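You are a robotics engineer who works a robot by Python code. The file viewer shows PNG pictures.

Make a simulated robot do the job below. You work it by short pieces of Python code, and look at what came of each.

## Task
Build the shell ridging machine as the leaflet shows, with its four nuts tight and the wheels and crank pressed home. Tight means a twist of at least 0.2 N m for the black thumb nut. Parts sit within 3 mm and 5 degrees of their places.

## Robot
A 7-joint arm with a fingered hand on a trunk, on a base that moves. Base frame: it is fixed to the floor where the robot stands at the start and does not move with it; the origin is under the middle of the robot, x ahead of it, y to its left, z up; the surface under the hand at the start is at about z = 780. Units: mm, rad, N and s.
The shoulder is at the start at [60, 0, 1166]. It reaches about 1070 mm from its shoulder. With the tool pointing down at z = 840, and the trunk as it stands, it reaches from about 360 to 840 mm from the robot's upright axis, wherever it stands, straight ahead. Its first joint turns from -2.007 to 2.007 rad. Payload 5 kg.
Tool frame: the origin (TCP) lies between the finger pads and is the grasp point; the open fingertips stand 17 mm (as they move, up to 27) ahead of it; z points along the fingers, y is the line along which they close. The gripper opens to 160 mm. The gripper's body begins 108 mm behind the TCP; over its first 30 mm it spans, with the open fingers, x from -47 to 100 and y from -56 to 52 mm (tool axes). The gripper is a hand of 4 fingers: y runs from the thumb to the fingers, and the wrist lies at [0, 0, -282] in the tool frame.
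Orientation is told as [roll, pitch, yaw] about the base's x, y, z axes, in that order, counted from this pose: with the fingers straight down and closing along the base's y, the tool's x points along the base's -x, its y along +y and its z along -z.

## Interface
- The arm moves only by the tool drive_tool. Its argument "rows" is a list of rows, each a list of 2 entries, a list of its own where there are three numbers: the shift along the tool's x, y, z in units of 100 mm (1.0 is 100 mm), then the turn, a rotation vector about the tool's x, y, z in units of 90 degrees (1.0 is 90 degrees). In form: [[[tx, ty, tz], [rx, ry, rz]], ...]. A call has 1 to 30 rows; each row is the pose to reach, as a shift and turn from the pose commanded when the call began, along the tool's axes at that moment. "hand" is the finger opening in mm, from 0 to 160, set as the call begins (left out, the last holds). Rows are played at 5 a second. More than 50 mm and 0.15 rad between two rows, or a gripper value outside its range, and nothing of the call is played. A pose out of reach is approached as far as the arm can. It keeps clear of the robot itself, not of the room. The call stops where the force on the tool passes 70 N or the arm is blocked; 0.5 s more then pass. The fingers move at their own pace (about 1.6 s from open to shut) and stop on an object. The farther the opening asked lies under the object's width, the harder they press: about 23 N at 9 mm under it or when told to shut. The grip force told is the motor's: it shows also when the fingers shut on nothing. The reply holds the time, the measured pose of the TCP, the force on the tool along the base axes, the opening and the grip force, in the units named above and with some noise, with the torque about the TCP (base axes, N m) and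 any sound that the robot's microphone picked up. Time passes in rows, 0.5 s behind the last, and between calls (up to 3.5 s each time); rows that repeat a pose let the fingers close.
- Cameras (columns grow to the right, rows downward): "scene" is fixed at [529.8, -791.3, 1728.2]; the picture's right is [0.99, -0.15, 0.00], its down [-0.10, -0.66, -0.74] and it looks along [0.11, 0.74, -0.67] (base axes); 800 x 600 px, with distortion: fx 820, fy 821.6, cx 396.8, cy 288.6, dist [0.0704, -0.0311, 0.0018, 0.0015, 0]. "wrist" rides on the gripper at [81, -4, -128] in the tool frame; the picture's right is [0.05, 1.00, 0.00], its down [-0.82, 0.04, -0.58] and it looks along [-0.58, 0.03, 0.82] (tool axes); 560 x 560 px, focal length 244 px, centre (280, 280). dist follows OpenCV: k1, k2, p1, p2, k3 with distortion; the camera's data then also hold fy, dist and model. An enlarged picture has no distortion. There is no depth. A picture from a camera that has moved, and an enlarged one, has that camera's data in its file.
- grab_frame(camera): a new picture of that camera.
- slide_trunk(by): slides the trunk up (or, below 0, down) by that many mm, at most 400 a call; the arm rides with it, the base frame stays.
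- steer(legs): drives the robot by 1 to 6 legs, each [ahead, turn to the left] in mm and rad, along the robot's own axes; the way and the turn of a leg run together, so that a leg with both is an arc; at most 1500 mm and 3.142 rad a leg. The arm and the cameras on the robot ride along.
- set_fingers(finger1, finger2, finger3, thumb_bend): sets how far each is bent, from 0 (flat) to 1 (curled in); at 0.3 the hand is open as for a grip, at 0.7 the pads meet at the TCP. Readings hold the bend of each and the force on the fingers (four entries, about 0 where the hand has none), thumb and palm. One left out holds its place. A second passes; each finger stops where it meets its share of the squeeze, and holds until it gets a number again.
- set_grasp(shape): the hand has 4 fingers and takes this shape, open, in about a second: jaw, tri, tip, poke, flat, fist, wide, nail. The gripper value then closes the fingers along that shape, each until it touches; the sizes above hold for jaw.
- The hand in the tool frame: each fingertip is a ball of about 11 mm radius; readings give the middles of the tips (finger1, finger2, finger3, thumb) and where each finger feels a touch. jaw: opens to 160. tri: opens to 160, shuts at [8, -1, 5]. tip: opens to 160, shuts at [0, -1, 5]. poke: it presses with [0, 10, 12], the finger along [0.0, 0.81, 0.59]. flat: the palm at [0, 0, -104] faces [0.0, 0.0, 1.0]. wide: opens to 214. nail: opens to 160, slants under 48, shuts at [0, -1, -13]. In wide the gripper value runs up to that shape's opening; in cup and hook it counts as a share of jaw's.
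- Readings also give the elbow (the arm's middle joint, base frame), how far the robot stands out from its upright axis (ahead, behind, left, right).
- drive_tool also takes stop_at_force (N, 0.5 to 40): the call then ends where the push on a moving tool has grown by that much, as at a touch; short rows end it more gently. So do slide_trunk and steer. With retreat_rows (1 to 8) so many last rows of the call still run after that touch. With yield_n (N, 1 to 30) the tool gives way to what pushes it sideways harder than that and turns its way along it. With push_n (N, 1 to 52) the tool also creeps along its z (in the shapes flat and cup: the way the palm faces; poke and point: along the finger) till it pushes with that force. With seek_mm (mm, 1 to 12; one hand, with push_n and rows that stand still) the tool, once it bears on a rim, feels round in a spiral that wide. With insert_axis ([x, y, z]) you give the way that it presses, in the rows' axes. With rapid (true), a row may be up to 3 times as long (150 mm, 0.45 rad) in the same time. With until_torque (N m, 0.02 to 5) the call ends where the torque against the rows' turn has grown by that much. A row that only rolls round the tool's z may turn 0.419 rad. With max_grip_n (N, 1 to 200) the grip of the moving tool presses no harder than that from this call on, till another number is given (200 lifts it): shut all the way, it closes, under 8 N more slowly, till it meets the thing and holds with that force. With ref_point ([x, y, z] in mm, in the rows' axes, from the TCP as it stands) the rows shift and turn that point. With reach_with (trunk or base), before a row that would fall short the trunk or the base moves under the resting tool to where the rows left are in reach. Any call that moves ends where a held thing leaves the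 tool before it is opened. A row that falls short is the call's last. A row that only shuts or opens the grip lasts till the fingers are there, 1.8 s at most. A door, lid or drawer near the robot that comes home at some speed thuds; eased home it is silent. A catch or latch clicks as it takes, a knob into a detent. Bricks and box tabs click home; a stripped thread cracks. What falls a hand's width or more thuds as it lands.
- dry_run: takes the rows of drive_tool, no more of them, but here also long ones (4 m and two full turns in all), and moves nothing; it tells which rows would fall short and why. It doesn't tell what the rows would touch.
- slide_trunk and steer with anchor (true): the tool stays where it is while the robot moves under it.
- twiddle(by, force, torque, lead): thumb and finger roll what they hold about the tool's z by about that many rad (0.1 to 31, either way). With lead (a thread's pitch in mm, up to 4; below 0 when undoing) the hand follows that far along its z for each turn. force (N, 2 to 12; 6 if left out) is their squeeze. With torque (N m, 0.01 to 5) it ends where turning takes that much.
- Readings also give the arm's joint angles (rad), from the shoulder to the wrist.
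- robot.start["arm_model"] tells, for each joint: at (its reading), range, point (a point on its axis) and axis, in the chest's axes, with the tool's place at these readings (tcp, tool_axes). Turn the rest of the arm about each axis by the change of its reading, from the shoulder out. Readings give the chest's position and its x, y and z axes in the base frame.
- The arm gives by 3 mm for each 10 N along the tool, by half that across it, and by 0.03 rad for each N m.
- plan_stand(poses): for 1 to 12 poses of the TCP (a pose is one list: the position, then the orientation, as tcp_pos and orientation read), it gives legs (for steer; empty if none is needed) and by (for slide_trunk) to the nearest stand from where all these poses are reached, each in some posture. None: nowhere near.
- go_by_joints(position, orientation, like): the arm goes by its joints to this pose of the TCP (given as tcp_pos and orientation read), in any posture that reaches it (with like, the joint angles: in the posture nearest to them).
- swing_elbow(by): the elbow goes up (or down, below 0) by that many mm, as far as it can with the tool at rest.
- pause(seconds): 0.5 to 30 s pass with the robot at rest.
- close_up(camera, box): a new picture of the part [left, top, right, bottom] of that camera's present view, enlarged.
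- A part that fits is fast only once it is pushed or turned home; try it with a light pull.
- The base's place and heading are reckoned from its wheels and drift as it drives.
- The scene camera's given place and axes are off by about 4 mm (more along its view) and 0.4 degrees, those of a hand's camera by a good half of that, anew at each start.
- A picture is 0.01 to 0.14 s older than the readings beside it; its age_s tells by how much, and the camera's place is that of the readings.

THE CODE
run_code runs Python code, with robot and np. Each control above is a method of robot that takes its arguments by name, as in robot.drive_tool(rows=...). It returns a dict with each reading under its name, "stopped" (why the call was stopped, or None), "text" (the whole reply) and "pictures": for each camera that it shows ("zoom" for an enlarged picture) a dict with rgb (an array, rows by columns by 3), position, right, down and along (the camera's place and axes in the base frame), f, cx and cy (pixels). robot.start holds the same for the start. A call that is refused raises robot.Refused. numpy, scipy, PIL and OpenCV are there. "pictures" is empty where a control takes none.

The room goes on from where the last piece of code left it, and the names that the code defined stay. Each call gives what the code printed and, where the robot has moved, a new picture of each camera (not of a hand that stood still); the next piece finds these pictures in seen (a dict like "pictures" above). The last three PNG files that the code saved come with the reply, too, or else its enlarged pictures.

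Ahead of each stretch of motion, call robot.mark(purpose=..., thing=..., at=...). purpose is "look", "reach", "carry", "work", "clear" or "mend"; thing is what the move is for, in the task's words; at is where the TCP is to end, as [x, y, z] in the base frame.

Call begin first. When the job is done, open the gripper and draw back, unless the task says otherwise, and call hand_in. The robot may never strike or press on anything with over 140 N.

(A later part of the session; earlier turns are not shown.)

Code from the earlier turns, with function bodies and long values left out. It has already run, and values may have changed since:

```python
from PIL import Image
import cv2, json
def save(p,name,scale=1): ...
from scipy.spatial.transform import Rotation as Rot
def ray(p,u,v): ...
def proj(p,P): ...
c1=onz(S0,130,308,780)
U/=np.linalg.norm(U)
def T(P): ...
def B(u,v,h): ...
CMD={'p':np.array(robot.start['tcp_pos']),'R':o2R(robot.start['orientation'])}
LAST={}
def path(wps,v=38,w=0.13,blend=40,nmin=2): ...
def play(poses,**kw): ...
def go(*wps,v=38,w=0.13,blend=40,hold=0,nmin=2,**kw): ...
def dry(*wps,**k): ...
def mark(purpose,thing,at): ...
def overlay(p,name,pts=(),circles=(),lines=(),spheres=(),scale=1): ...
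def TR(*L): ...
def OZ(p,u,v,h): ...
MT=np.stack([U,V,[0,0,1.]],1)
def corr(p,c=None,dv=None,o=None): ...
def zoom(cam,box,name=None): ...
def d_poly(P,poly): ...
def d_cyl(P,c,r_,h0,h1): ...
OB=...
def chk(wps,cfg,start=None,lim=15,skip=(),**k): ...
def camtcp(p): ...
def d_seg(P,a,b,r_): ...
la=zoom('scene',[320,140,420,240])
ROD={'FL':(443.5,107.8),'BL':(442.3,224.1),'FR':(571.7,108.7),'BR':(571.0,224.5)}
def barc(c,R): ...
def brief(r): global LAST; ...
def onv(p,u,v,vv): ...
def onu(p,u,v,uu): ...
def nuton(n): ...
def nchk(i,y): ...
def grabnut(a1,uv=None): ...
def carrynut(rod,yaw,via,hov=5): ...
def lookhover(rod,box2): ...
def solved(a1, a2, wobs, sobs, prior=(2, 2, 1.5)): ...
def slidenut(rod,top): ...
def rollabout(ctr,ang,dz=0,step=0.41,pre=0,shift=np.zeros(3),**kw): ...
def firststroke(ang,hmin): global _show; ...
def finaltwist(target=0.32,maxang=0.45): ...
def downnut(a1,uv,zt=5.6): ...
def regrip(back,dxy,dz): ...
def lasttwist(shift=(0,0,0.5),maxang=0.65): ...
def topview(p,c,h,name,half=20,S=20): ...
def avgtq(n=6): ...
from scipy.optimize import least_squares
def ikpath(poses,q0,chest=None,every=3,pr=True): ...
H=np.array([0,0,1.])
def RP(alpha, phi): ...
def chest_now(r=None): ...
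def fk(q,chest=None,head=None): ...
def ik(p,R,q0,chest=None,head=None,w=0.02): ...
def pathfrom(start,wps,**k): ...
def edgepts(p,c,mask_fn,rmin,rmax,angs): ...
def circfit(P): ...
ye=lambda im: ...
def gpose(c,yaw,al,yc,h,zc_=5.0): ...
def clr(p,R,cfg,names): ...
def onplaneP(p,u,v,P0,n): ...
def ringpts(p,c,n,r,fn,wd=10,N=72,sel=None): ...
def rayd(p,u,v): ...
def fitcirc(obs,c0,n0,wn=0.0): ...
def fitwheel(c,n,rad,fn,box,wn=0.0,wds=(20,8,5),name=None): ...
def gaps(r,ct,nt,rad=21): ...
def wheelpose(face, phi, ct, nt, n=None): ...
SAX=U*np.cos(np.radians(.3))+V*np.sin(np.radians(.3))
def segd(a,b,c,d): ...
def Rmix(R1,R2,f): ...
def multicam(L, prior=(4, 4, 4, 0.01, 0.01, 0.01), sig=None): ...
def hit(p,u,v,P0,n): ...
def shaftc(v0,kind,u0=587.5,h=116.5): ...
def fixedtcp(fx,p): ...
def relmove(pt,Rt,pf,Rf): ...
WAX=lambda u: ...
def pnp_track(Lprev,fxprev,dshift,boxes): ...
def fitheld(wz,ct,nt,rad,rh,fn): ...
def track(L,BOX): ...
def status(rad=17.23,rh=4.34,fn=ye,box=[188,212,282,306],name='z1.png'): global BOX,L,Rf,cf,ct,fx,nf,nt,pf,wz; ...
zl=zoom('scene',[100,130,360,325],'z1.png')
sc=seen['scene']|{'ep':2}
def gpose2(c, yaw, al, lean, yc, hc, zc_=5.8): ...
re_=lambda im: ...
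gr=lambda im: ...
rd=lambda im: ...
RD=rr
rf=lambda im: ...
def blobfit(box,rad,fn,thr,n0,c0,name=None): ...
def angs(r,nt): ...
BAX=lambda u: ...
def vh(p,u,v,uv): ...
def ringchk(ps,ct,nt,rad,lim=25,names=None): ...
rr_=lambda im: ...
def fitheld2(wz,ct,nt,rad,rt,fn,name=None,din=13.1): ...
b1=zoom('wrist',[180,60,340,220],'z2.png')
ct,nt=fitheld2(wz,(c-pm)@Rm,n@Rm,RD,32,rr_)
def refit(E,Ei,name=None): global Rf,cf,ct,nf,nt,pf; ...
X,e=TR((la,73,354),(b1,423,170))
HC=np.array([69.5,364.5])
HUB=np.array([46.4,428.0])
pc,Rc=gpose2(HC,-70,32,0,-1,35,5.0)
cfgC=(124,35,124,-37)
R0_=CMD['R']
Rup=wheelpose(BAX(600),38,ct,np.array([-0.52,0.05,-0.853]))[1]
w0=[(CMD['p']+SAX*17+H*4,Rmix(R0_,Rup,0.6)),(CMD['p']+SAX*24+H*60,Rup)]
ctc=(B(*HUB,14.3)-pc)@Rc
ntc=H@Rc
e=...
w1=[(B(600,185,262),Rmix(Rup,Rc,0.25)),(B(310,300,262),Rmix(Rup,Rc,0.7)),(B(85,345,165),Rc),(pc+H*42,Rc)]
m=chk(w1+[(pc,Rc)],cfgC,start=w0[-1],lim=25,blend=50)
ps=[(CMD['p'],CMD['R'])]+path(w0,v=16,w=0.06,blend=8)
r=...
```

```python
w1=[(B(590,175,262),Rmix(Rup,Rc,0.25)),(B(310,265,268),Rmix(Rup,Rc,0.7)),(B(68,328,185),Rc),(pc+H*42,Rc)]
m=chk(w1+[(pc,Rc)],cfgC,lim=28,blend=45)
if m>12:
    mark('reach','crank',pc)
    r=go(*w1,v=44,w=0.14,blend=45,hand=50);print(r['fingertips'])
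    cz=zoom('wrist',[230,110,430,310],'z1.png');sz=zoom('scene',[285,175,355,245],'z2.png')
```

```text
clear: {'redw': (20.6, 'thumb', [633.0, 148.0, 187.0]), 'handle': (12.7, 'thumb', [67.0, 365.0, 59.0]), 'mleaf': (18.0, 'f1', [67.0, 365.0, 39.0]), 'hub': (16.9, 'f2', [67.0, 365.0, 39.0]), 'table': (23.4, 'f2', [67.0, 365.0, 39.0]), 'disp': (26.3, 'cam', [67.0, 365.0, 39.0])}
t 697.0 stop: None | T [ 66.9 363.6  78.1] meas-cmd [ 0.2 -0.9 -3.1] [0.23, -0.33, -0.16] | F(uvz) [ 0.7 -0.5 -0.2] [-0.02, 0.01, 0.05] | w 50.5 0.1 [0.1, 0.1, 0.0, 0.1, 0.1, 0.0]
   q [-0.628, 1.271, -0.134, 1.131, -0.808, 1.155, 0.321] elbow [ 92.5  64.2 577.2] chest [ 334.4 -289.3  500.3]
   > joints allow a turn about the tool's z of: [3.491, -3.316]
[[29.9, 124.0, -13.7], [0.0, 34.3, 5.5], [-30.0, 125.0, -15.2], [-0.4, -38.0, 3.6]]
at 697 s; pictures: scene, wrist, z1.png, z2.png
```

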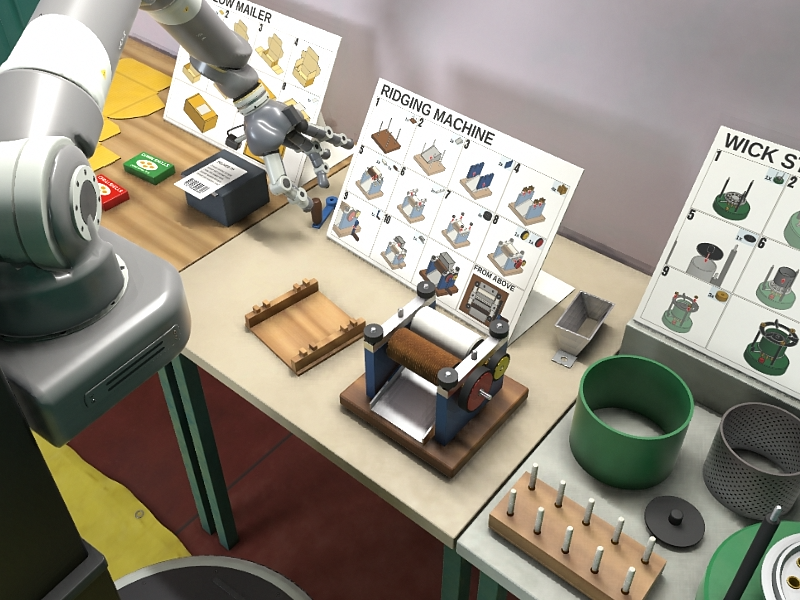

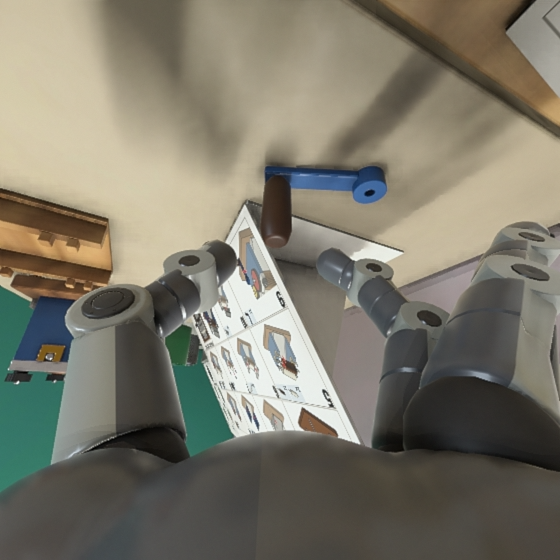

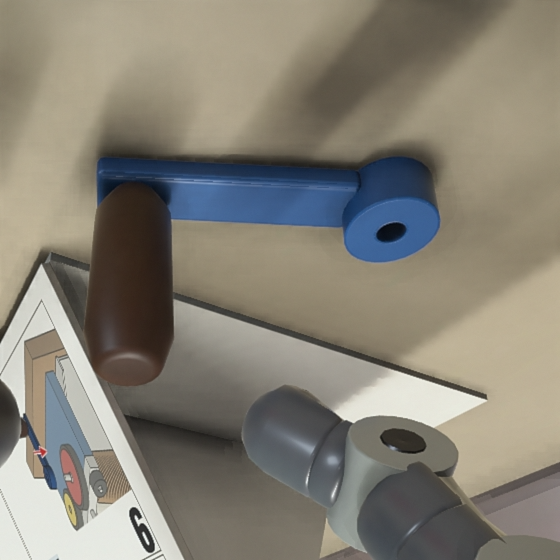

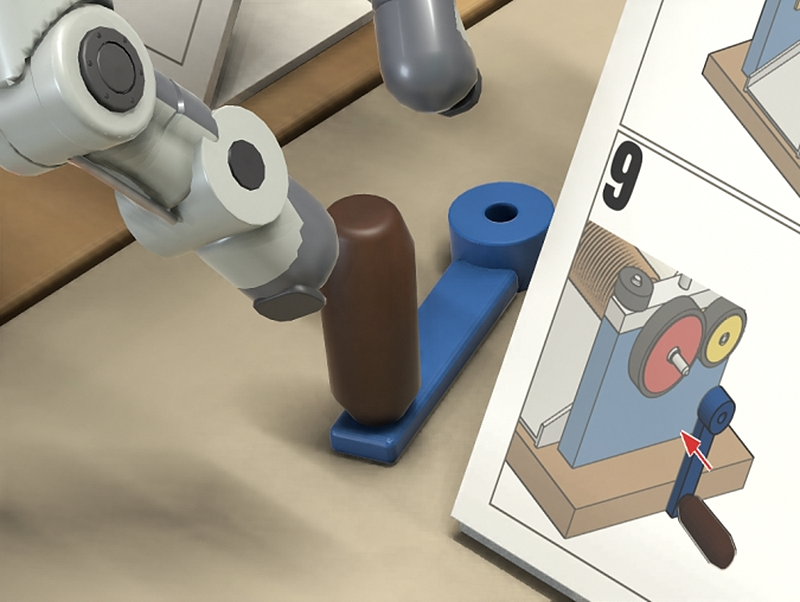

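```python
for nm,a,b in (('top',(129,366),(363,213)),('hub',(390.5,232),(501,213))):
    X,e=TR((cz,*a),(sz,*b));print(nm,T(X).round(1),e)
print('wrist only hub',OZ(cz,390.5,232,14).round(1),'top',OZ(cz,129,366,60).round(1))
bl=lambda im:im[...,2]
c=B(*OZ(sz,501,213,14)[:2],14)
E=ringpts(sz,c,H,4.34,bl,7);print('hole',circfit(np.array([OZ(sz,u,v,14)[:2] for u,v in E])))
pts=[(449,213),(458,196),(480,184),(505,181),(530,186),(547,198),(458,232),(480,243),(505,246),(530,240)]
print('hub',circfit(np.array([OZ(sz,u,v,13.5)[:2] for u,v in pts])))
hz=zoom('wrist',[345,158,395,208],'z1.png')
```

```text
top [ 69.9 363.8  58.9] [1.04, 1.04]
hub [ 47.2 426.8  14.2] [0.6, 0.6]
wrist only hub [ 47.  426.2  14. ] top [ 67. 362.  60.]
hole (array([ 46.4, 428. ]), np.float64(3.653164358975668), np.float64(0.04548614709837143))
hub (array([ 46.2, 428.3]), np.float64(12.166875395352838), np.float64(0.3707414829455041))
at 697 s; pictures: z1.png
```

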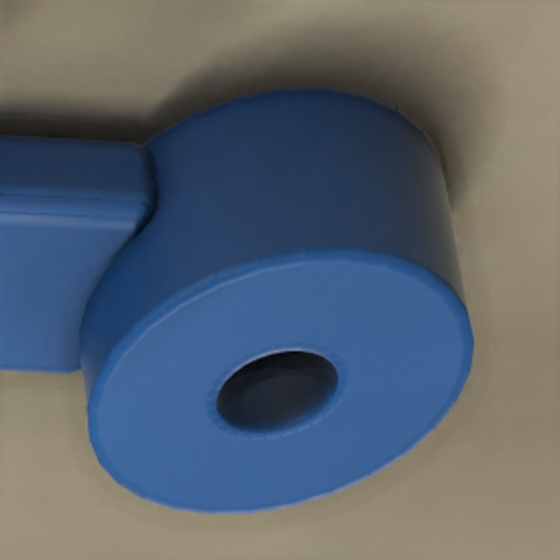

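```python
pm,Rm=camtcp(cz)
pt,Rt=gpose2((70.0,363.3),-69.8,32,0,-1,35,5.0)
r=go(relmove(pt,Rt,pm,Rm),v=10,stop_at_force=5)
if not r['stopped']:
    cz=zoom('wrist',[230,170,430,370],'z1.png');pm,Rm=camtcp(cz)
    print('handle rel',((B(70,363.3,35)-pm)@Rm).round(1))
```

```text
t 699.1 stop: None | T [ 67.7 366.   41. ] meas-cmd [ 0.8  1.7 -1.3] [0.04, -0.27, -0.15] | F(uvz) [ 0.5  0.5 -1. ] [0.01, -0.01, -0.02] | w 50.5 0.0 [0.0, 0.0, 0.1, 0.0, 0.1, 0.0]
   q [-0.618, 1.349, -0.129, 1.072, -0.801, 1.129, 0.328] elbow [ 89.3  72.6 546.8] chest [ 334.3 -289.1  500.2]
   > joints allow a turn about the tool's z of: [3.316, -3.491]
handle rel [ 2.1 -3.3  5.8]
at 699 s; pictures: scene, wrist, z1.png
```

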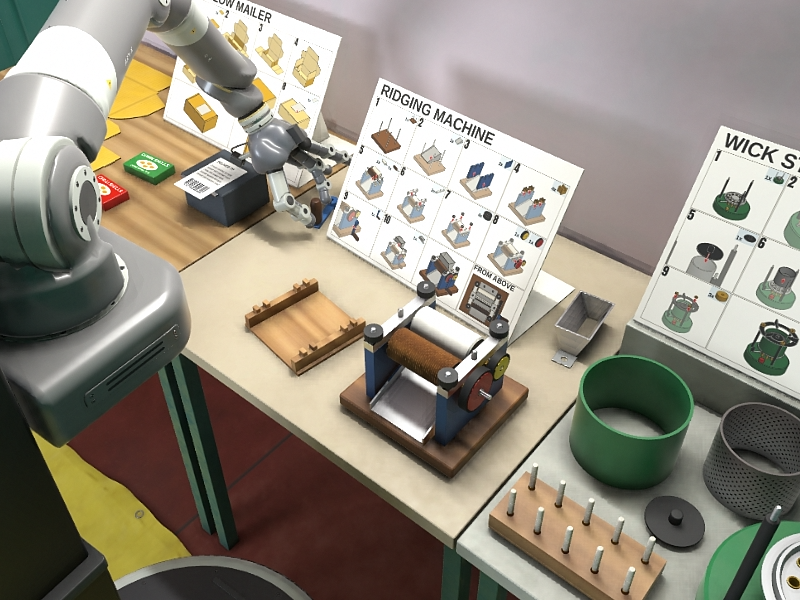

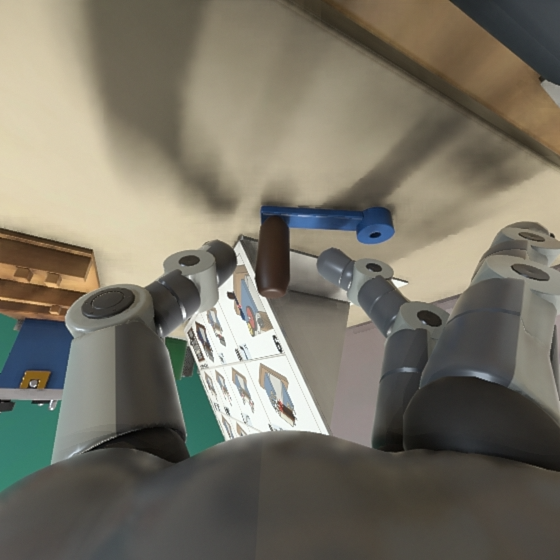

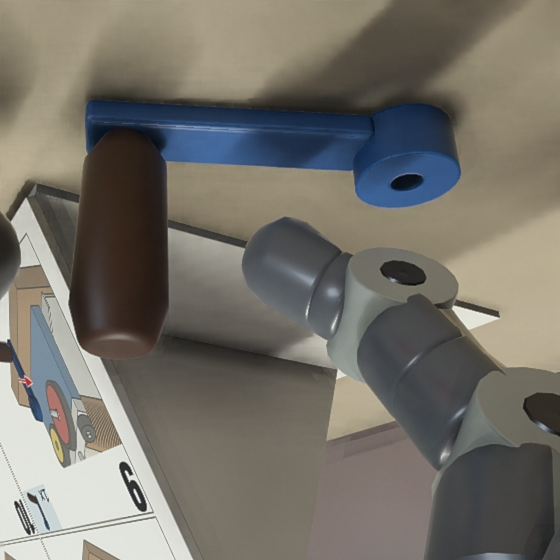

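```python
hz=zoom('wrist',[350,200,402,252]);save(hz,'z1.png')
sz=zoom('scene',[290,185,345,240],'z2.png')
pm,Rm=camtcp(hz);ft=np.array(LAST['fingertips'])
print('hub on plane',OZ(cz,406,182,14).round(1),'top',[OZ(cz,116,347,h).round(1) for h in (59,60,61)])
X,e=TR((cz,406,182),(la,170,359));print(T(X).round(1),e)
overlay(sz,'z2.png',spheres=[(pm+Rm@ft[1],10.5),(pm+Rm@ft[3],12.5)],circles=[(B(69.7,364.8,h),H,10.5) for h in (15,35,52)])
```

```text
hub on plane [ 45.9 426.3  14. ] top [array([ 68.5, 363. ,  59. ]), array([ 65.9, 362. ,  60. ]), array([ 63.2, 361. ,  61. ])]
[ 46.8 427.7  13.6] [0.62, 0.62]
at 699 s; pictures: z1.png, z2.png
```

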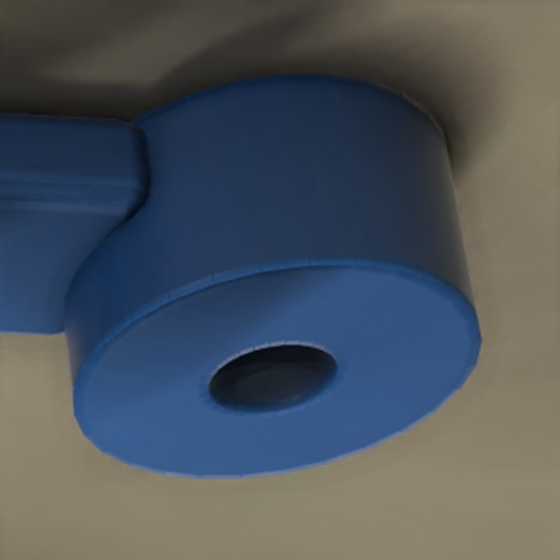

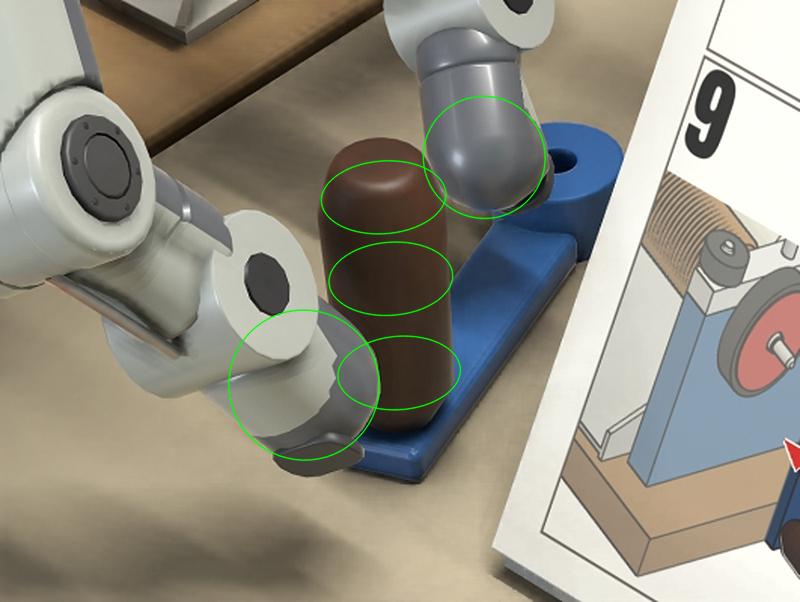

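```python
d=B(69.0,363.8,35)-(pm+Rm@np.array([0,-1,5.5]));d[2]=-1.0;print((d@MT).round(1))
r=go((CMD['p']+d,None),v=3,nmin=2,hand=30)
r=play([(CMD['p'],CMD['R'])]*3,hand=10);print(r['fingertips'],r.get('touch'))
if r['gripper_force']>10 and 12<r['gripper_width']<24:
    mark('carry','crank',B(663,80,92))
    r=go((CMD['p']+H*15,None),v=6);print(r['fingertips'],r.get('touch'))
cz=zoom('wrist',[230,170,430,370],'z1.png');hz=zoom('wrist',[345,195,407,257],'z2.png');sz=zoom('scene',[285,175,355,245],'z3.png')
```

```text
[-1.8 -2.2 -1. ]
t 701.2 stop: None | T [ 65.1 363.7  40.9] meas-cmd [-0.1  1.7 -0.5] [-0.02, -0.23, 0.0] | F(uvz) [-0.5  0.4  0. ] [0.01, 0.01, -0.02] | w 29.9 0.0 [0.0, 0.1, 0.0, 0.0, 0.0, 0.0]
   q [-0.621, 1.349, -0.129, 1.073, -0.799, 1.127, 0.333] elbow [ 86.7  71.5 545.1] chest [ 334.3 -289.1  500.2]
   > joints allow a turn about the tool's z of: [3.316, -3.491]
t 702.9 stop: None | T [ 65.2 363.7  40.8] meas-cmd [ 0.1  1.7 -0.6] [-0.02, -0.22, -0.0] | F(uvz) [ 0.5 -1.1  0.9] [-0.02, -0.02, -0.02] | w 19.4 22.7 [0.0, 20.0, 0.0, 0.0, 20.0, 0.0]
   q [-0.621, 1.349, -0.129, 1.073, -0.799, 1.127, 0.333] elbow [ 86.7  71.5 545.1] chest [ 334.3 -289.1  500.2]
   > mean force: [-0.13, -0.01, 0.07]
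   > touch: [-, [-0.1, 10.3, 4.5], -, [-0.8, -11.5, 4.1]]
   > joints allow a turn about the tool's z of: [3.316, -3.491]
[[29.9, 105.5, 0.2], [-0.4, 18.4, 4.1], [-30.0, 100.8, 2.2], [0.4, -20.4, 3.0]] [None, [-0.1, 10.3, 4.5], None, [-0.8, -11.5, 4.1]]
t 704.4 stop: None | T [ 65.7 364.9  55.1] meas-cmd [ 0.5  2.8 -1.2] [-0.05, -0.22, -0.12] | F(uvz) [-1.2 -0.2 -0.5] [-0.0, 0.01, -0.01] | w 19.4 23.1 [0.0, 20.0, 0.0, 0.0, 19.8, 0.0]
   q [-0.621, 1.319, -0.131, 1.094, -0.799, 1.136, 0.323] elbow [ 88.3  71.6 558.1] chest [ 334.3 -289.1  500.2]
   > touch: [-, [-0.4, 10.4, 4.8], -, [-1.0, -11.2, 3.5]]
   > joints allow a turn about the tool's z of: [3.491, -3.491]
[[30.4, 94.9, 3.4], [-0.4, 18.4, 4.1], [-29.9, 95.6, 4.6], [0.4, -20.4, 3.0]] [None, [-0.4, 10.4, 4.8], None, [-1.0, -11.2, 3.5]]
at 704 s; pictures: scene, wrist, z1.png, z2.png, z3.png
```

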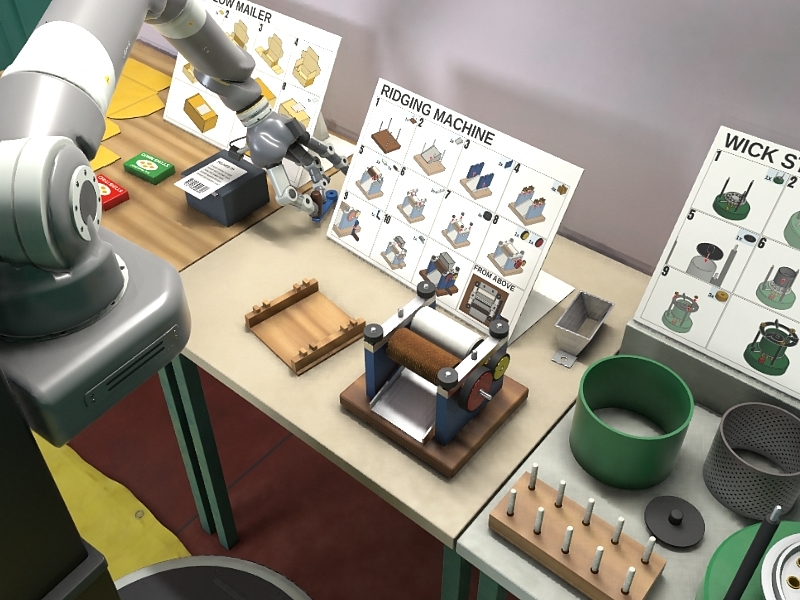

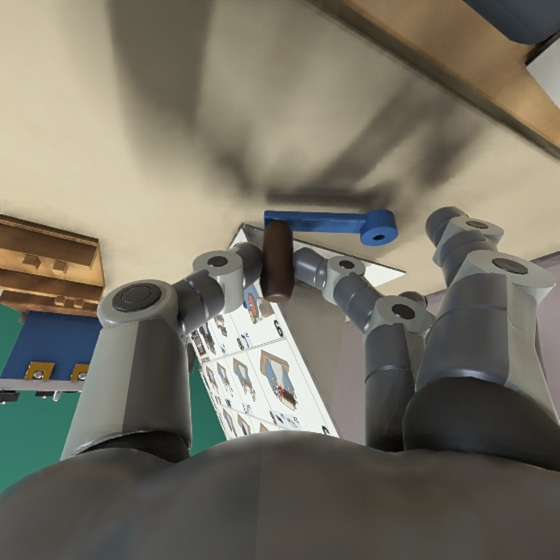

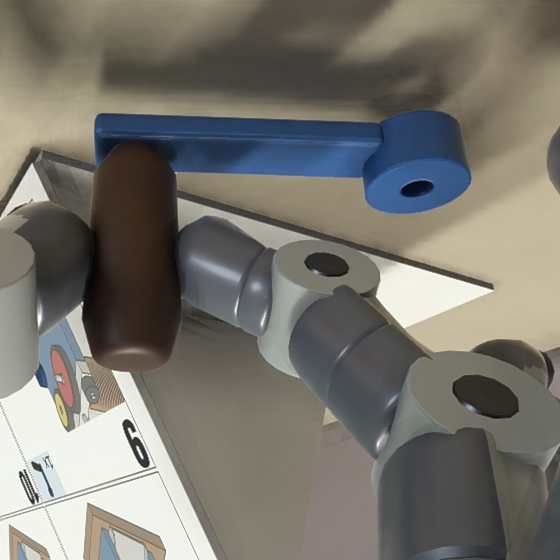

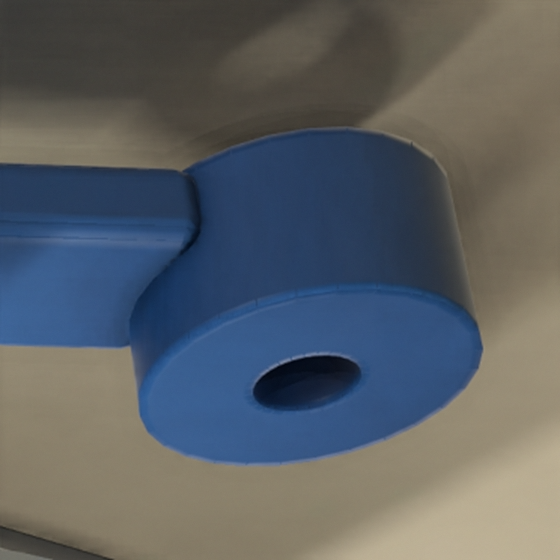

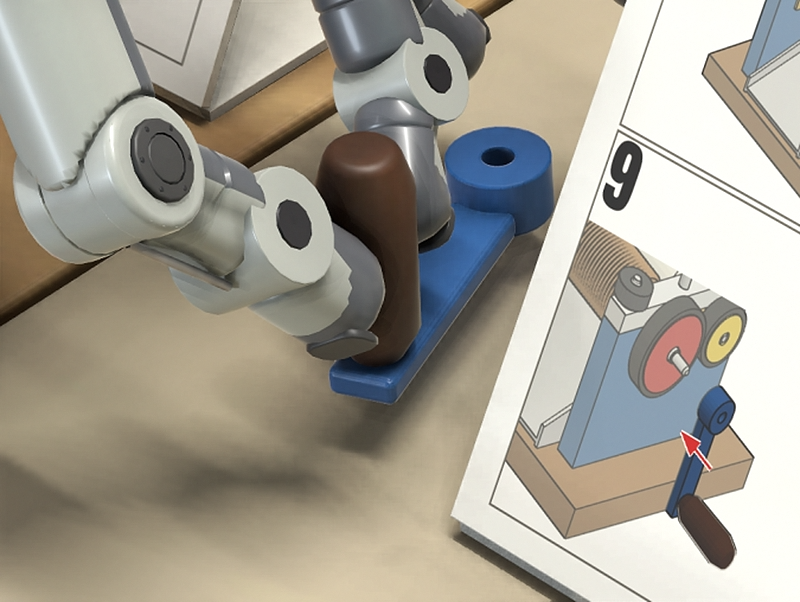

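```python
def cylsil(p,c,n,r,hh,rr=0.8,N=160):
    # silhouette of a cylinder with rounded edges (face centre c, going -n by hh)
    a=np.cross(n,[.3,.5,.81]);a/=np.linalg.norm(a);b=np.cross(n,a);t=np.linspace(0,2*np.pi,N,endpoint=False)[:,None];ring=a*np.cos(t)+b*np.sin(t);P=[]
    for f in np.linspace(0,np.pi/2,5):
        P.append(c-n*(rr-rr*np.sin(f))+ring*(r-rr+rr*np.cos(f)));P.append(c-n*(hh-rr+rr*np.sin(f))+ring*(r-rr+rr*np.cos(f)))
    X=np.array(proj(corr(p),np.vstack(P)),np.float32);return cv2.convexHull(X)
def hubedges(p,fn,thr,excl):
    from skimage import measure
def hubfit(p,c,n,excl,fn=lambda im:im[...,2]-im[...,0],wn=30,wd=12,name=None,r=12.0):
    from scipy.ndimage import map_coordinates,gaussian_filter
    g=gaussian_filter(fn(np.asarray(p['rgb']).astype(np.float32)),1.0);n0=n.copy();a=np.cross(n0,[.3,.5,.81]);a/=np.linalg.norm(a);b=np.cross(n0,a)
    for w_ in (wd,5):
        Hh=cylsil(p,c,n,r,14)[:,0,:];Hh=np.vstack([Hh,Hh[:1]]);s=np.r_[0,np.cumsum(np.linalg.norm(np.diff(Hh,axis=0),axis=1))];ss=np.linspace(0,s[-1],100,endpoint=False)
        X=np.c_[np.interp(ss,s,Hh[:,0]),np.interp(ss,s,Hh[:,1])];Tn=np.roll(X,-1,0)-np.roll(X,1,0);Nn=np.c_[-Tn[:,1],Tn[:,0]]/np.linalg.norm(Tn,axis=1)[:,None];E=[]
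        for x,nn in zip(X,Nn):
            if excl(x): continue
            q=np.arange(-w_,w_,0.25);d=np.abs(np.gradient(map_coordinates(g,[x[1]+q*nn[1],x[0]+q*nn[0]],order=1,mode='nearest')));i=d.argmax();lo,hi=max(0,i-10),min(len(q),i+11);w=d[lo:hi]**2;E.append(x+nn*(q[lo:hi]*w).sum()/max(w.sum(),1e-9))
        def res(x):
            nn=n0+a*x[3]+b*x[4];nn/=np.linalg.norm(nn);Hh=cylsil(p,c0+x[:3],nn,r,14)
            return np.r_[[cv2.pointPolygonTest(Hh,(float(u),float(v)),True) for u,v in E],wn*10*x[3:]]
        c0=c.copy();so=least_squares(res,np.r_[0,0,0,(n-n0)@a,(n-n0)@b],loss='soft_l1',f_scale=0.7,jac=lambda x:np.stack([(res(x+e)-res(x-e))/(2*e.sum()) for e in np.diag([.05,.05,.05,.003,.003])],1))
        c=c0+so.x[:3];n=n0+a*so.x[3]+b*so.x[4];n/=np.linalg.norm(n)
    if name:
        im=np.ascontiguousarray(np.clip(255*(np.asarray(p['rgb'])/255.)**0.7,0,255).astype(np.uint8));cv2.polylines(im,[(cylsil(p,c,n,r,14)*16).astype(np.int32)],True,(0,255,0),1,cv2.LINE_AA,4)
        for x in E: cv2.circle(im,(int(round(x[0])),int(round(x[1]))),1,(255,0,255),-1)
        x=np.ravel(proj(corr(p),c));cv2.drawMarker(im,(int(round(x[0])),int(round(x[1]))),(255,255,0),cv2.MARKER_CROSS,10);Image.fromarray(im).save(name)
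    return c,n,np.std(so.fun)
pm,Rm=camtcp(hz)
X,e=TR((hz,307,382),(sz,495,157));print('tri',T(X).round(1),e,((X-pm)@Rm).round(2))
c,n,e=hubfit(hz,X,H.copy(),lambda x:x[0]<205 and x[1]<360,wn=0.5,wd=16,name='z1.png');print(T(c).round(2),(n@MT).round(3).tolist(),e,((c-pm)@Rm).round(2).tolist(),(n@Rm).round(3).tolist())
ft=np.array(LAST['fingertips']);overlay(sz,'z2.png',spheres=[(pm+Rm@ft[1],10.5),(pm+Rm@ft[3],12.5)],circles=[(c,n,12),(c,n,3.7),(c-n*14,n,12)])
```

```text
tri [ 44.7 429.2  28. ] [0.24, 0.24] [12.  67.7 24.2]
[ 44.  428.4  28.8] [-0.034, -0.012, 0.999] 1.3585760034175796 [12.31, 67.21, 23.0] [-0.496, -0.004, -0.868]
at 704 s; pictures: z1.png, z2.png
```

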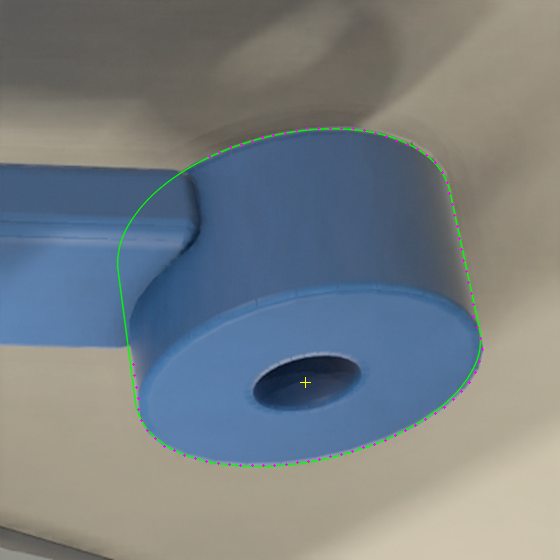

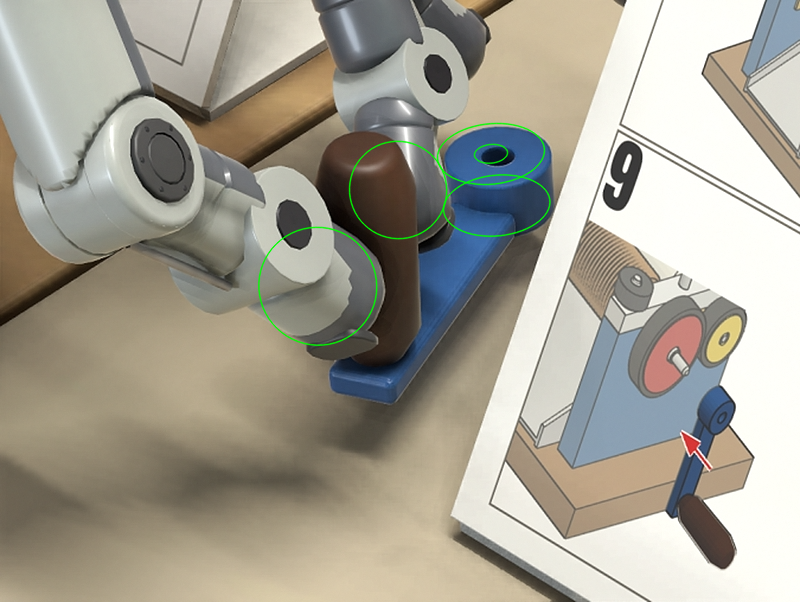

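```python
_cs=cylsil
for hh_ in (14,14.5):
    cylsil=lambda p,c,n,r,hh,rr=0.8,N=160,k=hh_:_cs(p,c,n,r,k,rr,N)
    c,n,e=hubfit(hz,X,H.copy(),lambda x:x[0]<205 and x[1]<360,wn=100,wd=16);print(hh_,T(c).round(2),(n@MT).round(3).tolist(),round(e,2),((c-pm)@Rm).round(2).tolist(),(np.ravel(proj(corr(hz),c))).round(1))
    c2,n2,e=hubfit(hz,X,H.copy(),lambda x:x[0]<205 and x[1]<360,wn=0.3,wd=16);print('   free',T(c2).round(2),(n2@MT).round(3).tolist(),round(e,2),((c2-pm)@Rm).round(2).tolist())
```

```text
14 [ 43.5 427.7  29.5] [-0.011, -0.004, 1.0] 1.98 [12.56, 66.7, 22.04] [303.3 384.1]
   free [ 44.  428.4  28.8] [-0.034, -0.012, 0.999] 1.36 [12.3, 67.21, 23.0]
14.5 [ 44.7 429.   28.7] [-0.001, 0.0, 1.0] 1.26 [11.7, 67.53, 23.56] [304.2 386.4]
   free [ 44.7 429.2  28.6] [-0.016, 0.008, 1.0] 0.97 [11.7, 67.71, 23.69]
at 704 s; pictures: none, as the robot has not moved
```

```python
ct=np.array([11.75,67.65,23.7]);nt=(H-U*0.006)@Rm;nt/=np.linalg.norm(nt)
for k in ('handle','hub'): OB.pop(k,None)
def crankchk(ps,lim=25):
    hd=np.array([0,-1,4.]);hd=hd-nt*((hd-ct)@nt)
    S=[(*(ct-nt*7.2),14)]+[(*(ct-nt*11+(hd-ct)*f),8.5) for f in np.linspace(0.2,1.12,8)]+[(*(hd+nt*k),10.5) for k in (0,12,24,37)];S=np.array(S);best={}
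    for p,R in ps:
        P=(p+S[:,:3]@R.T-c1)@MT
        for n in OB:
            d=(OB[n](P)-S[:,3]).min()
            if d<best.get(n,(lim,))[0]: best[n]=(round(float(d),1),T(p).round().tolist())
    print('crank:',best);return min([b[0] for b in best.values()]+[lim])
cfgK=(95,18,95,-20.5)
ph,Rh=wheelpose(BAX(641),25,ct,nt);R0_=CMD['R'];print(T(ph))
wps=[(B(62,340,190),R0_),(B(310,255,280),Rmix(R0_,Rh,0.3)),(B(600,125,270),Rmix(R0_,Rh,0.75)),(ph+H*75-U*2,Rmix(R0_,Rh,0.97)),(ph+H*25,Rh)]
m=chk(wps+[(ph,Rh)],cfgK,lim=25,blend=45,skip=('table',));m2=crankchk(path(wps+[(ph,Rh)],v=5,w=0.05,blend=45))
ps=path(wps,v=40,w=0.13,blend=45);print(len(ps));dry(*wps)
Q=ikpath(ps,np.array(LAST['joint angles']),chest_now(),every=3)
```

```text
[667.8  78.4  90.5]
clear: {'srod': (8.3, 'wrist', [668.0, 78.0, 101.0]), 'wick': (16.4, 'thumb', [668.0, 78.0, 91.0])}
crank: {'table': (9.8, [65.0, 362.0, 58.0]), 'redw': (18.3, [667.0, 78.0, 125.0]), 'tipB': (2.8, [668.0, 78.0, 96.0]), 'wick': (19.6, [668.0, 78.0, 91.0])}
25
26 every row is in reach

[ 65. 360.  68.] [-0.6  1.3 -0.1  1.1 -0.8  1.1  0.3] e0.0 elb [ 80.  60. 573.] wr [-74. 309. 308.]
[ 67. 342. 171.] [-0.7  1.  -0.1  1.3 -0.8  1.2  0.3] e0.0 elb [ 92.  32. 661.] wr [-72. 291. 411.]
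[159. 307. 225.] [-0.5  0.7 -0.1  1.8 -0.7  0.8  0.3] e0.0 elb [178.   3. 770.] wr [ 67. 253. 486.]
[263. 271. 263.] [-0.1  0.4 -0.   2.1 -0.5  0.6  0.1] e0.0 elb [280. -40. 833.] wr [225. 215. 536.]
[369. 228. 278.] [ 0.6  0.3  0.3  2.2 -0.1  0.5 -0.7] e0.0 elb [384. -86. 853.] wr [396. 170. 552.]
[476. 181. 274.] [ 1.1  0.4  0.5  2.2  0.2  0.7 -1.4] e0.0 elb [ 487. -121.  833.] wr [572. 120. 532.]
[581. 133. 268.] [ 1.4  0.7  0.5  1.9  0.   1.2 -1.7] e0.0 elb [ 581. -148.  777.] wr [742.  72. 491.]
[651.  89. 188.] [ 1.5  1.1  0.4  1.5 -0.2  1.6 -2. ] e0.0 elb [ 678. -158.  640.] wr [873.  28. 351.]
[668.  78. 116.] [ 1.5  1.4  0.4  1.2 -0.3  1.8 -2.1] e0.0 elb [ 701. -151.  541.] wr [908.  18. 249.]
at 704 s; pictures: scene, wrist
```

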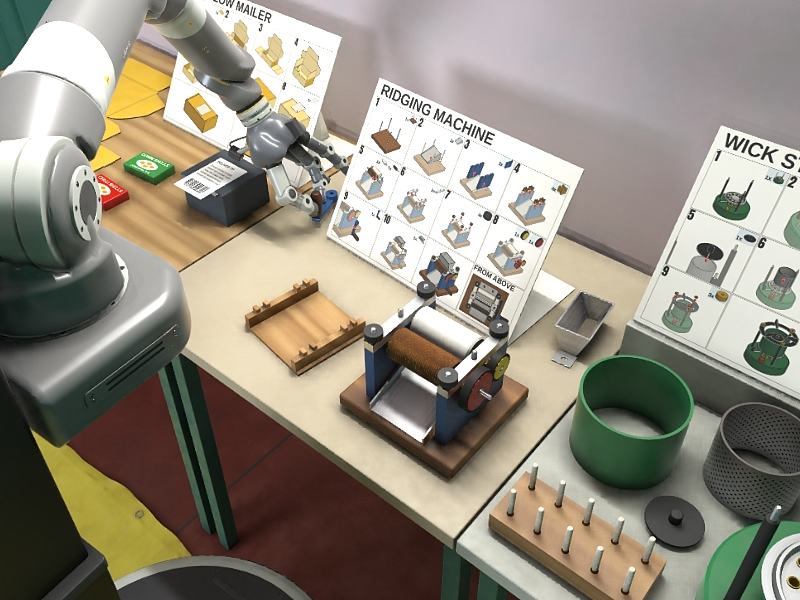

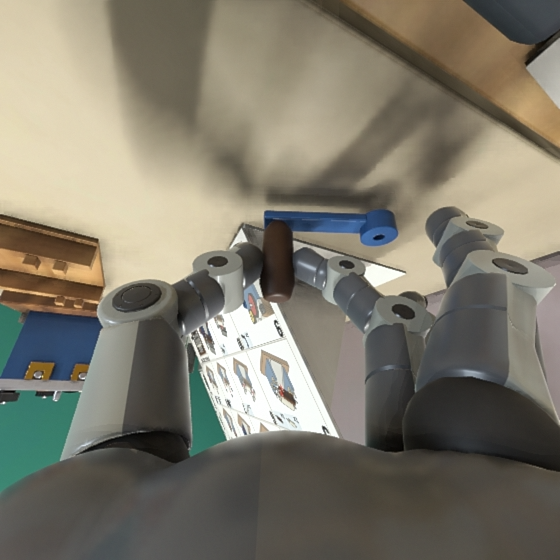

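```python
ph,Rh=wheelpose(BAX(642),26,ct,nt)
wps=wps[:3]+[(ph+H*75-U*1,Rmix(R0_,Rh,0.98)),(ph,Rh)]
ps=path(wps,v=38,w=0.125,blend=45)
ps=ps[:-2]+pathfrom(ps[-3],[ps[-1]],v=12,w=0.05)+[ps[-1]];print(len(ps))
r=play(ps);print(r['fingertips'],r.get('touch'))
hz=zoom('wrist',[345,185,407,257]);hz=zoom('wrist',[345,195,407,257],'z2.png');a3=zoom('wrist',[240,0,480,240],'z1.png')
```

```text
32
t 712.2 stop: None | T [668.5  81.3  87.6] meas-cmd [-0.3  2.4 -1.9] [0.01, 0.12, -0.1] | F(uvz) [ 0.5  0.4 -0.5] [-0.02, -0.01, -0.01] | w 19.3 22.3 [0.0, 19.8, 0.1, 0.1, 19.9, 0.0]
   q [1.346, 1.407, 0.168, 1.164, -0.157, 1.831, -2.238] elbow [ 705.  -108.1  524.3] chest [ 335.  -289.2  499.5]
   > touch: [-, [0.3, 10.1, 5.7], -, [-0.7, -10.1, 4.1]]
   > joints allow a turn about the tool's z of: [6.283, -1.222]
[[30.4, 94.9, 3.4], [-0.4, 18.4, 4.1], [-29.9, 95.6, 4.6], [0.4, -20.4, 3.0]] [None, [0.3, 10.1, 5.7], None, [-0.7, -10.1, 4.1]]
at 712 s; pictures: scene, wrist, z2.png, z1.png
```

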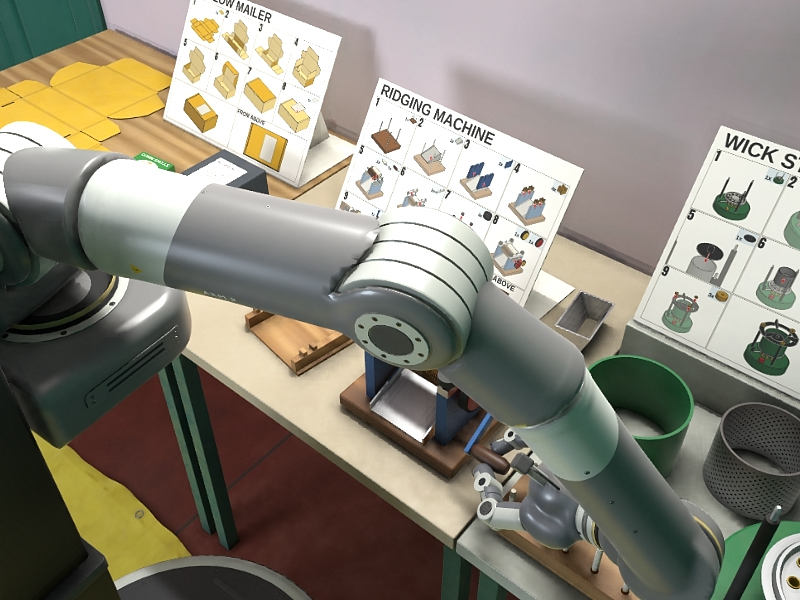

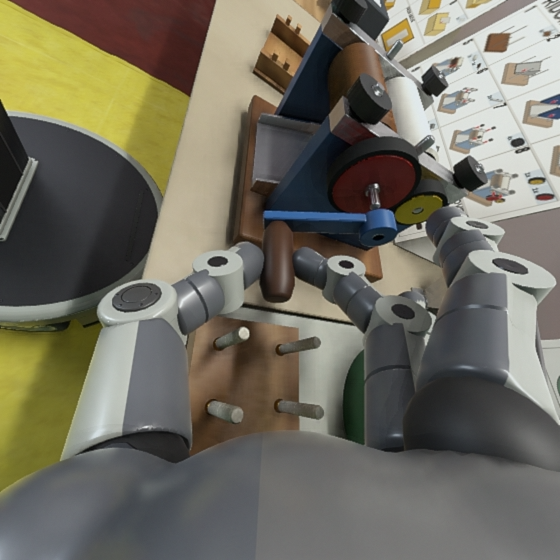

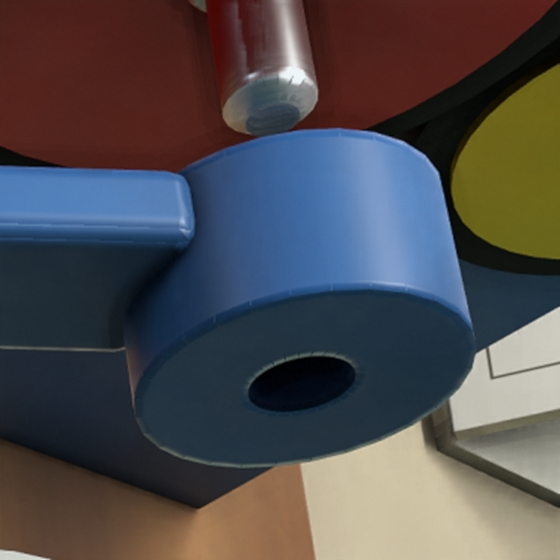

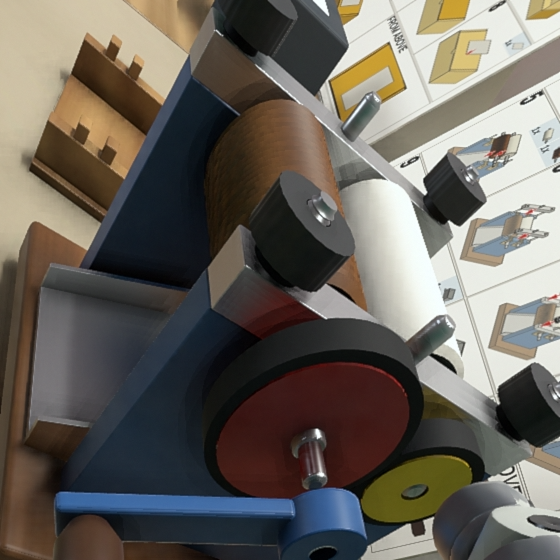

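```python
rz=zoom('wrist',[320,130,450,260]);b1=zoom('wrist',[340,50,500,210],'z3.png')
pm,Rm=camtcp(hz)
cylsil=lambda p,c,n,r,hh,rr=0.8,N=160:_cs(p,c,n,r,14.5,rr,N)
def blu(im): return np.clip(im[...,2]-im[...,0],-10,45)
ex=lambda x:(x[0]<205 and x[1]<360) or (x[0]<300 and x[1]>=360 and False)
c,n,e=hubfit(hz,pm+Rm@ct,Rm@nt,ex,fn=lambda im:im[...,2]+0.5*im[...,1]-im[...,0],wn=1.0,wd=14,name='z1.png');print('hub',((c-pm)@Rm).round(2).tolist(),(n@Rm).round(3).tolist(),round(e,2),'before',ct,nt.round(3).tolist())
cr,nr=BAX(601),SAX
o,d=ray(corr(rz),(374-320)*560/130,(188-130)*560/130)
Er=np.array([(215,440),(232,475),(270,493),(340,485),(385,455),(405,420),(407,395)],float)
cr,nr,e=fitcirc([(a3,Er,RD,0)],cr,SAX,100)
for wd in (8,4):
    cyr=np.ravel(proj(corr(rz),cr));E=ringpts(rz,cr,nr,RD,rr_,wd,N=120,sel=lambda x:x[1]<335 and x[1]>cyr[1]-70)
    Ei=ringpts(rz,cr-nr*13.1,nr,32,gr,wd,N=120,sel=lambda x:x[1]<150)
    cr,nr,e=fitcirc([(rz,E,RD,0),(rz,Ei,32,-13.1)],cr,SAX,20)
print('red',T(cr).round(2),(nr@MT).round(3).tolist(),e)
overlay(rz,'z2.png',circles=[(cr,nr,RD),(cr-nr*13.1,nr,32),(cr+nr*2,nr,5),(cr+nr*17,nr,2.3),(c-n*14.5,n,3.7)],scale=1.3)
print('hub face',T(c).round(2),(n@MT).round(3).tolist(),'inner',T(c-n*14.5).round(2))
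```

```text
hub [11.91, 67.01, 22.95] [-0.516, 0.014, -0.856] 1.13 before [11.8 67.7 23.7] [-0.522, -0.002, -0.853]
red [603.9 138.8 119.4] [0.998, 0.002, 0.058] 0.3279636222352702
hub face [642.4 142.2 115.3] [1.0, 0.015, 0.011] inner [627.9 142.  115.1]
at 712 s; pictures: z3.png, z1.png, z2.png
```

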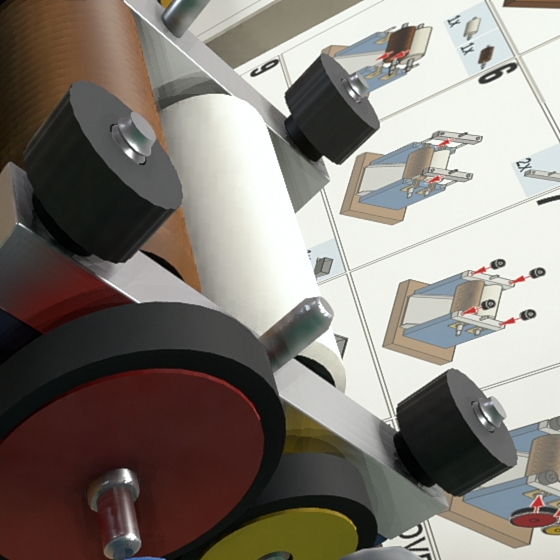

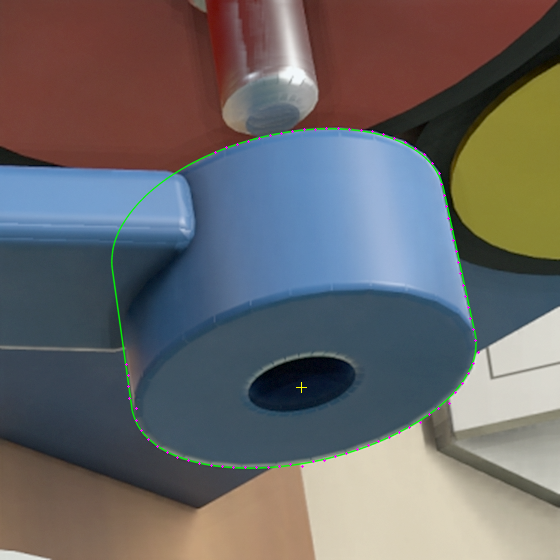

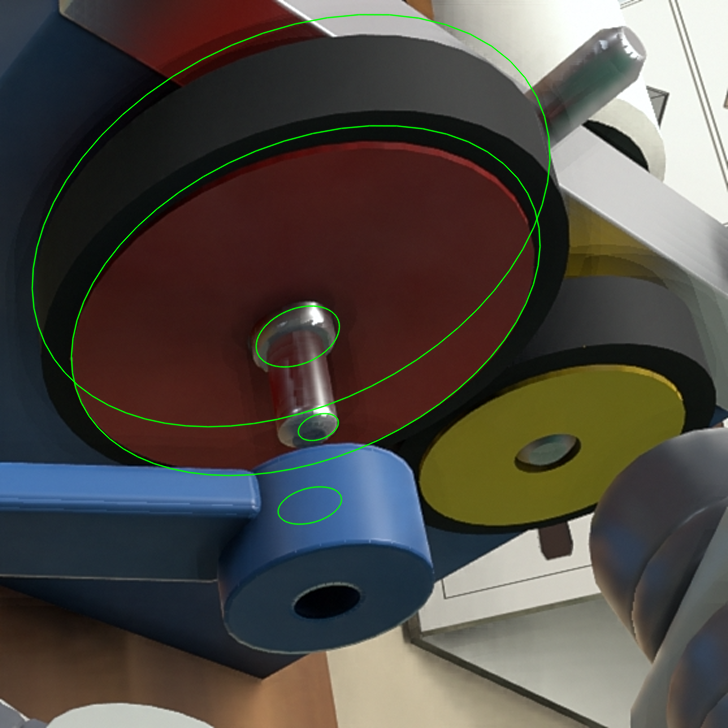

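```python
dt=np.array([1.,0,0])-nt*nt[0];dt/=np.linalg.norm(dt)
for s in (0,0.5,1.0,1.5): print(s,np.ravel(proj(corr(hz),pm+Rm@(ct-dt*s))).round(1))
L=[(b1,B(*ROD['FR'],157),143,127),(b1,B(*ROD['BL'],157),363,85),(b1,B(*ROD['BR'],157),497,408),(b1,B(571.4,166.6,151.3),323,307),(a3,B(580.7,96.8,124.5),211,313),(hz,B(580.0,236.5,24.5),197,508),(a3,B(433.9,96.2,124.5),190,80)]
fx=multicam(L,sig=[.3,.4,.3,.8,.6,1.0,1.2])
q=fx(rz)
print('tip',hit(fx(hz),273,112,B(0,0,116.9),H).round(1),'yellow hole',hit(q,547/1.3,451/1.3,B(0,0,116.9),H).round(1))
cr,nr=BAX(601),SAX
for wd in (10,5,4):
    E=ringpts(q,cr,nr,RD,rr_,wd,N=120,sel=lambda x:x[1]<345 and (x[1]>235 if x[0]<200 else x[1]>190))
    Ei=ringpts(q,cr-nr*13.1,nr,32,gr,wd,N=120,sel=lambda x:x[1]<110 and x[0]>140 and x[0]<390)
    cr,nr,e=fitcirc([(q,E,RD,0),(q,Ei,32,-13.1)],cr,SAX,20)
print('red',T(cr).round(2),(nr@MT).round(3).tolist(),e)
overlay(q,'z2.png',circles=[(cr,nr,RD),(cr-nr*13.1,nr,32),(BAX(603),SAX,5),(BAX(618),SAX,2.1),(BAX(616.5),SAX,3.5)],scale=1.3)
```

```text
0 [305.3 385. ]
0.5 [302.5 388.7]
1.0 [299.8 392.4]
1.5 [297. 396.]
cam shift [4.07, -0.75, 0.37] [-0.44, 0.47, 0.46] res/sig [1.7 1.6 1.3 1.7 1.7 2.  6.2]
tip [620.  139.9 116.9] yellow hole [600.2 192.8 116.9]
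red [604.9 138.2 117.8] [1.0, 0.017, -0.012] 0.07593873332531291
at 712 s; pictures: z2.png
```

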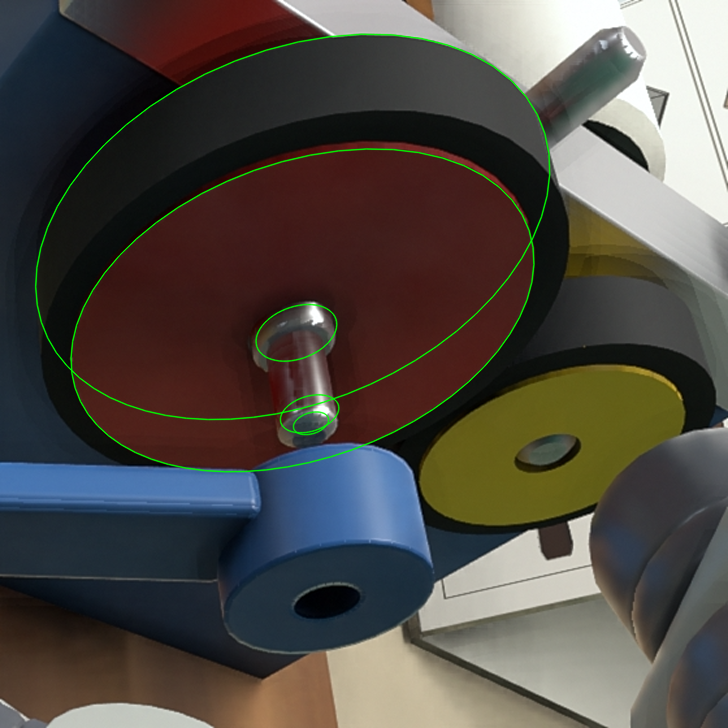

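```python
L=L[:-1];fx=multicam(L,sig=[.3,.4,.3,.8,.6,1.0]);q=fx(rz)
print('tip',hit(fx(hz),273,112,B(0,0,116.9),H).round(1),'yellow hole',hit(q,547/1.3,451/1.3,B(0,0,116.9),H).round(1))
E=ringpts(fx(rz) if False else q,B(603,139.5,117.5),SAX,RD,rr_,12,N=120,sel=lambda x:x[1]<345 and (x[1]>235 if x[0]<200 else x[1]>190))
cr,nr=B(603,139.5,117.5),SAX
for wd in (12,5,4):
    E=ringpts(q,cr,nr,RD,rr_,wd,N=120,sel=lambda x:x[1]<345 and (x[1]>235 if x[0]<200 else x[1]>190))
    Ei=ringpts(q,cr-nr*13.1,nr,32,gr,wd,N=120,sel=lambda x:x[1]<110 and x[0]>140 and x[0]<390)
    cr,nr,e=fitcirc([(q,E,RD,0),(q,Ei,32,-13.1)],cr,SAX,20)
print('red',T(cr).round(2),(nr@MT).round(3).tolist(),e)
ct=np.array([11.6,67.35,23.8]);print(np.ravel(proj(corr(hz),pm+Rm@ct)).round(1))
pf,Rf=fixedtcp(fx,hz);cf,nf=pf+Rf@ct,Rf@nt
print('hub face',T(cf).round(2),(nf@MT).round(3).tolist(),'inner',T(cf-nf*14.5).round(2))
overlay(q,'z2.png',circles=[(cr,nr,RD),(cr-nr*13.1,nr,32),(BAX(604),SAX,5),(BAX(619.5),SAX,2.1),(BAX(618),SAX,3.5),(WAX(600),SAX,17.23)],scale=1.3)
```

```text
cam shift [2.35, -0.99, 0.07] [-0.08, 0.16, 0.28] res/sig [0.6 0.7 0.3 1.7 2.  1. ]
tip [619.4 140.4 116.9] yellow hole [599.5 193.7 116.9]
red [604.1 138.9 117.5] [1.0, 0.013, -0.007] 0.06684837113140175
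[300.4 386.1]
hub face [643.4 141.2 114.9] [1.0, 0.008, -0.005] inner [628.9 141.1 115. ]
at 712 s; pictures: z2.png
```

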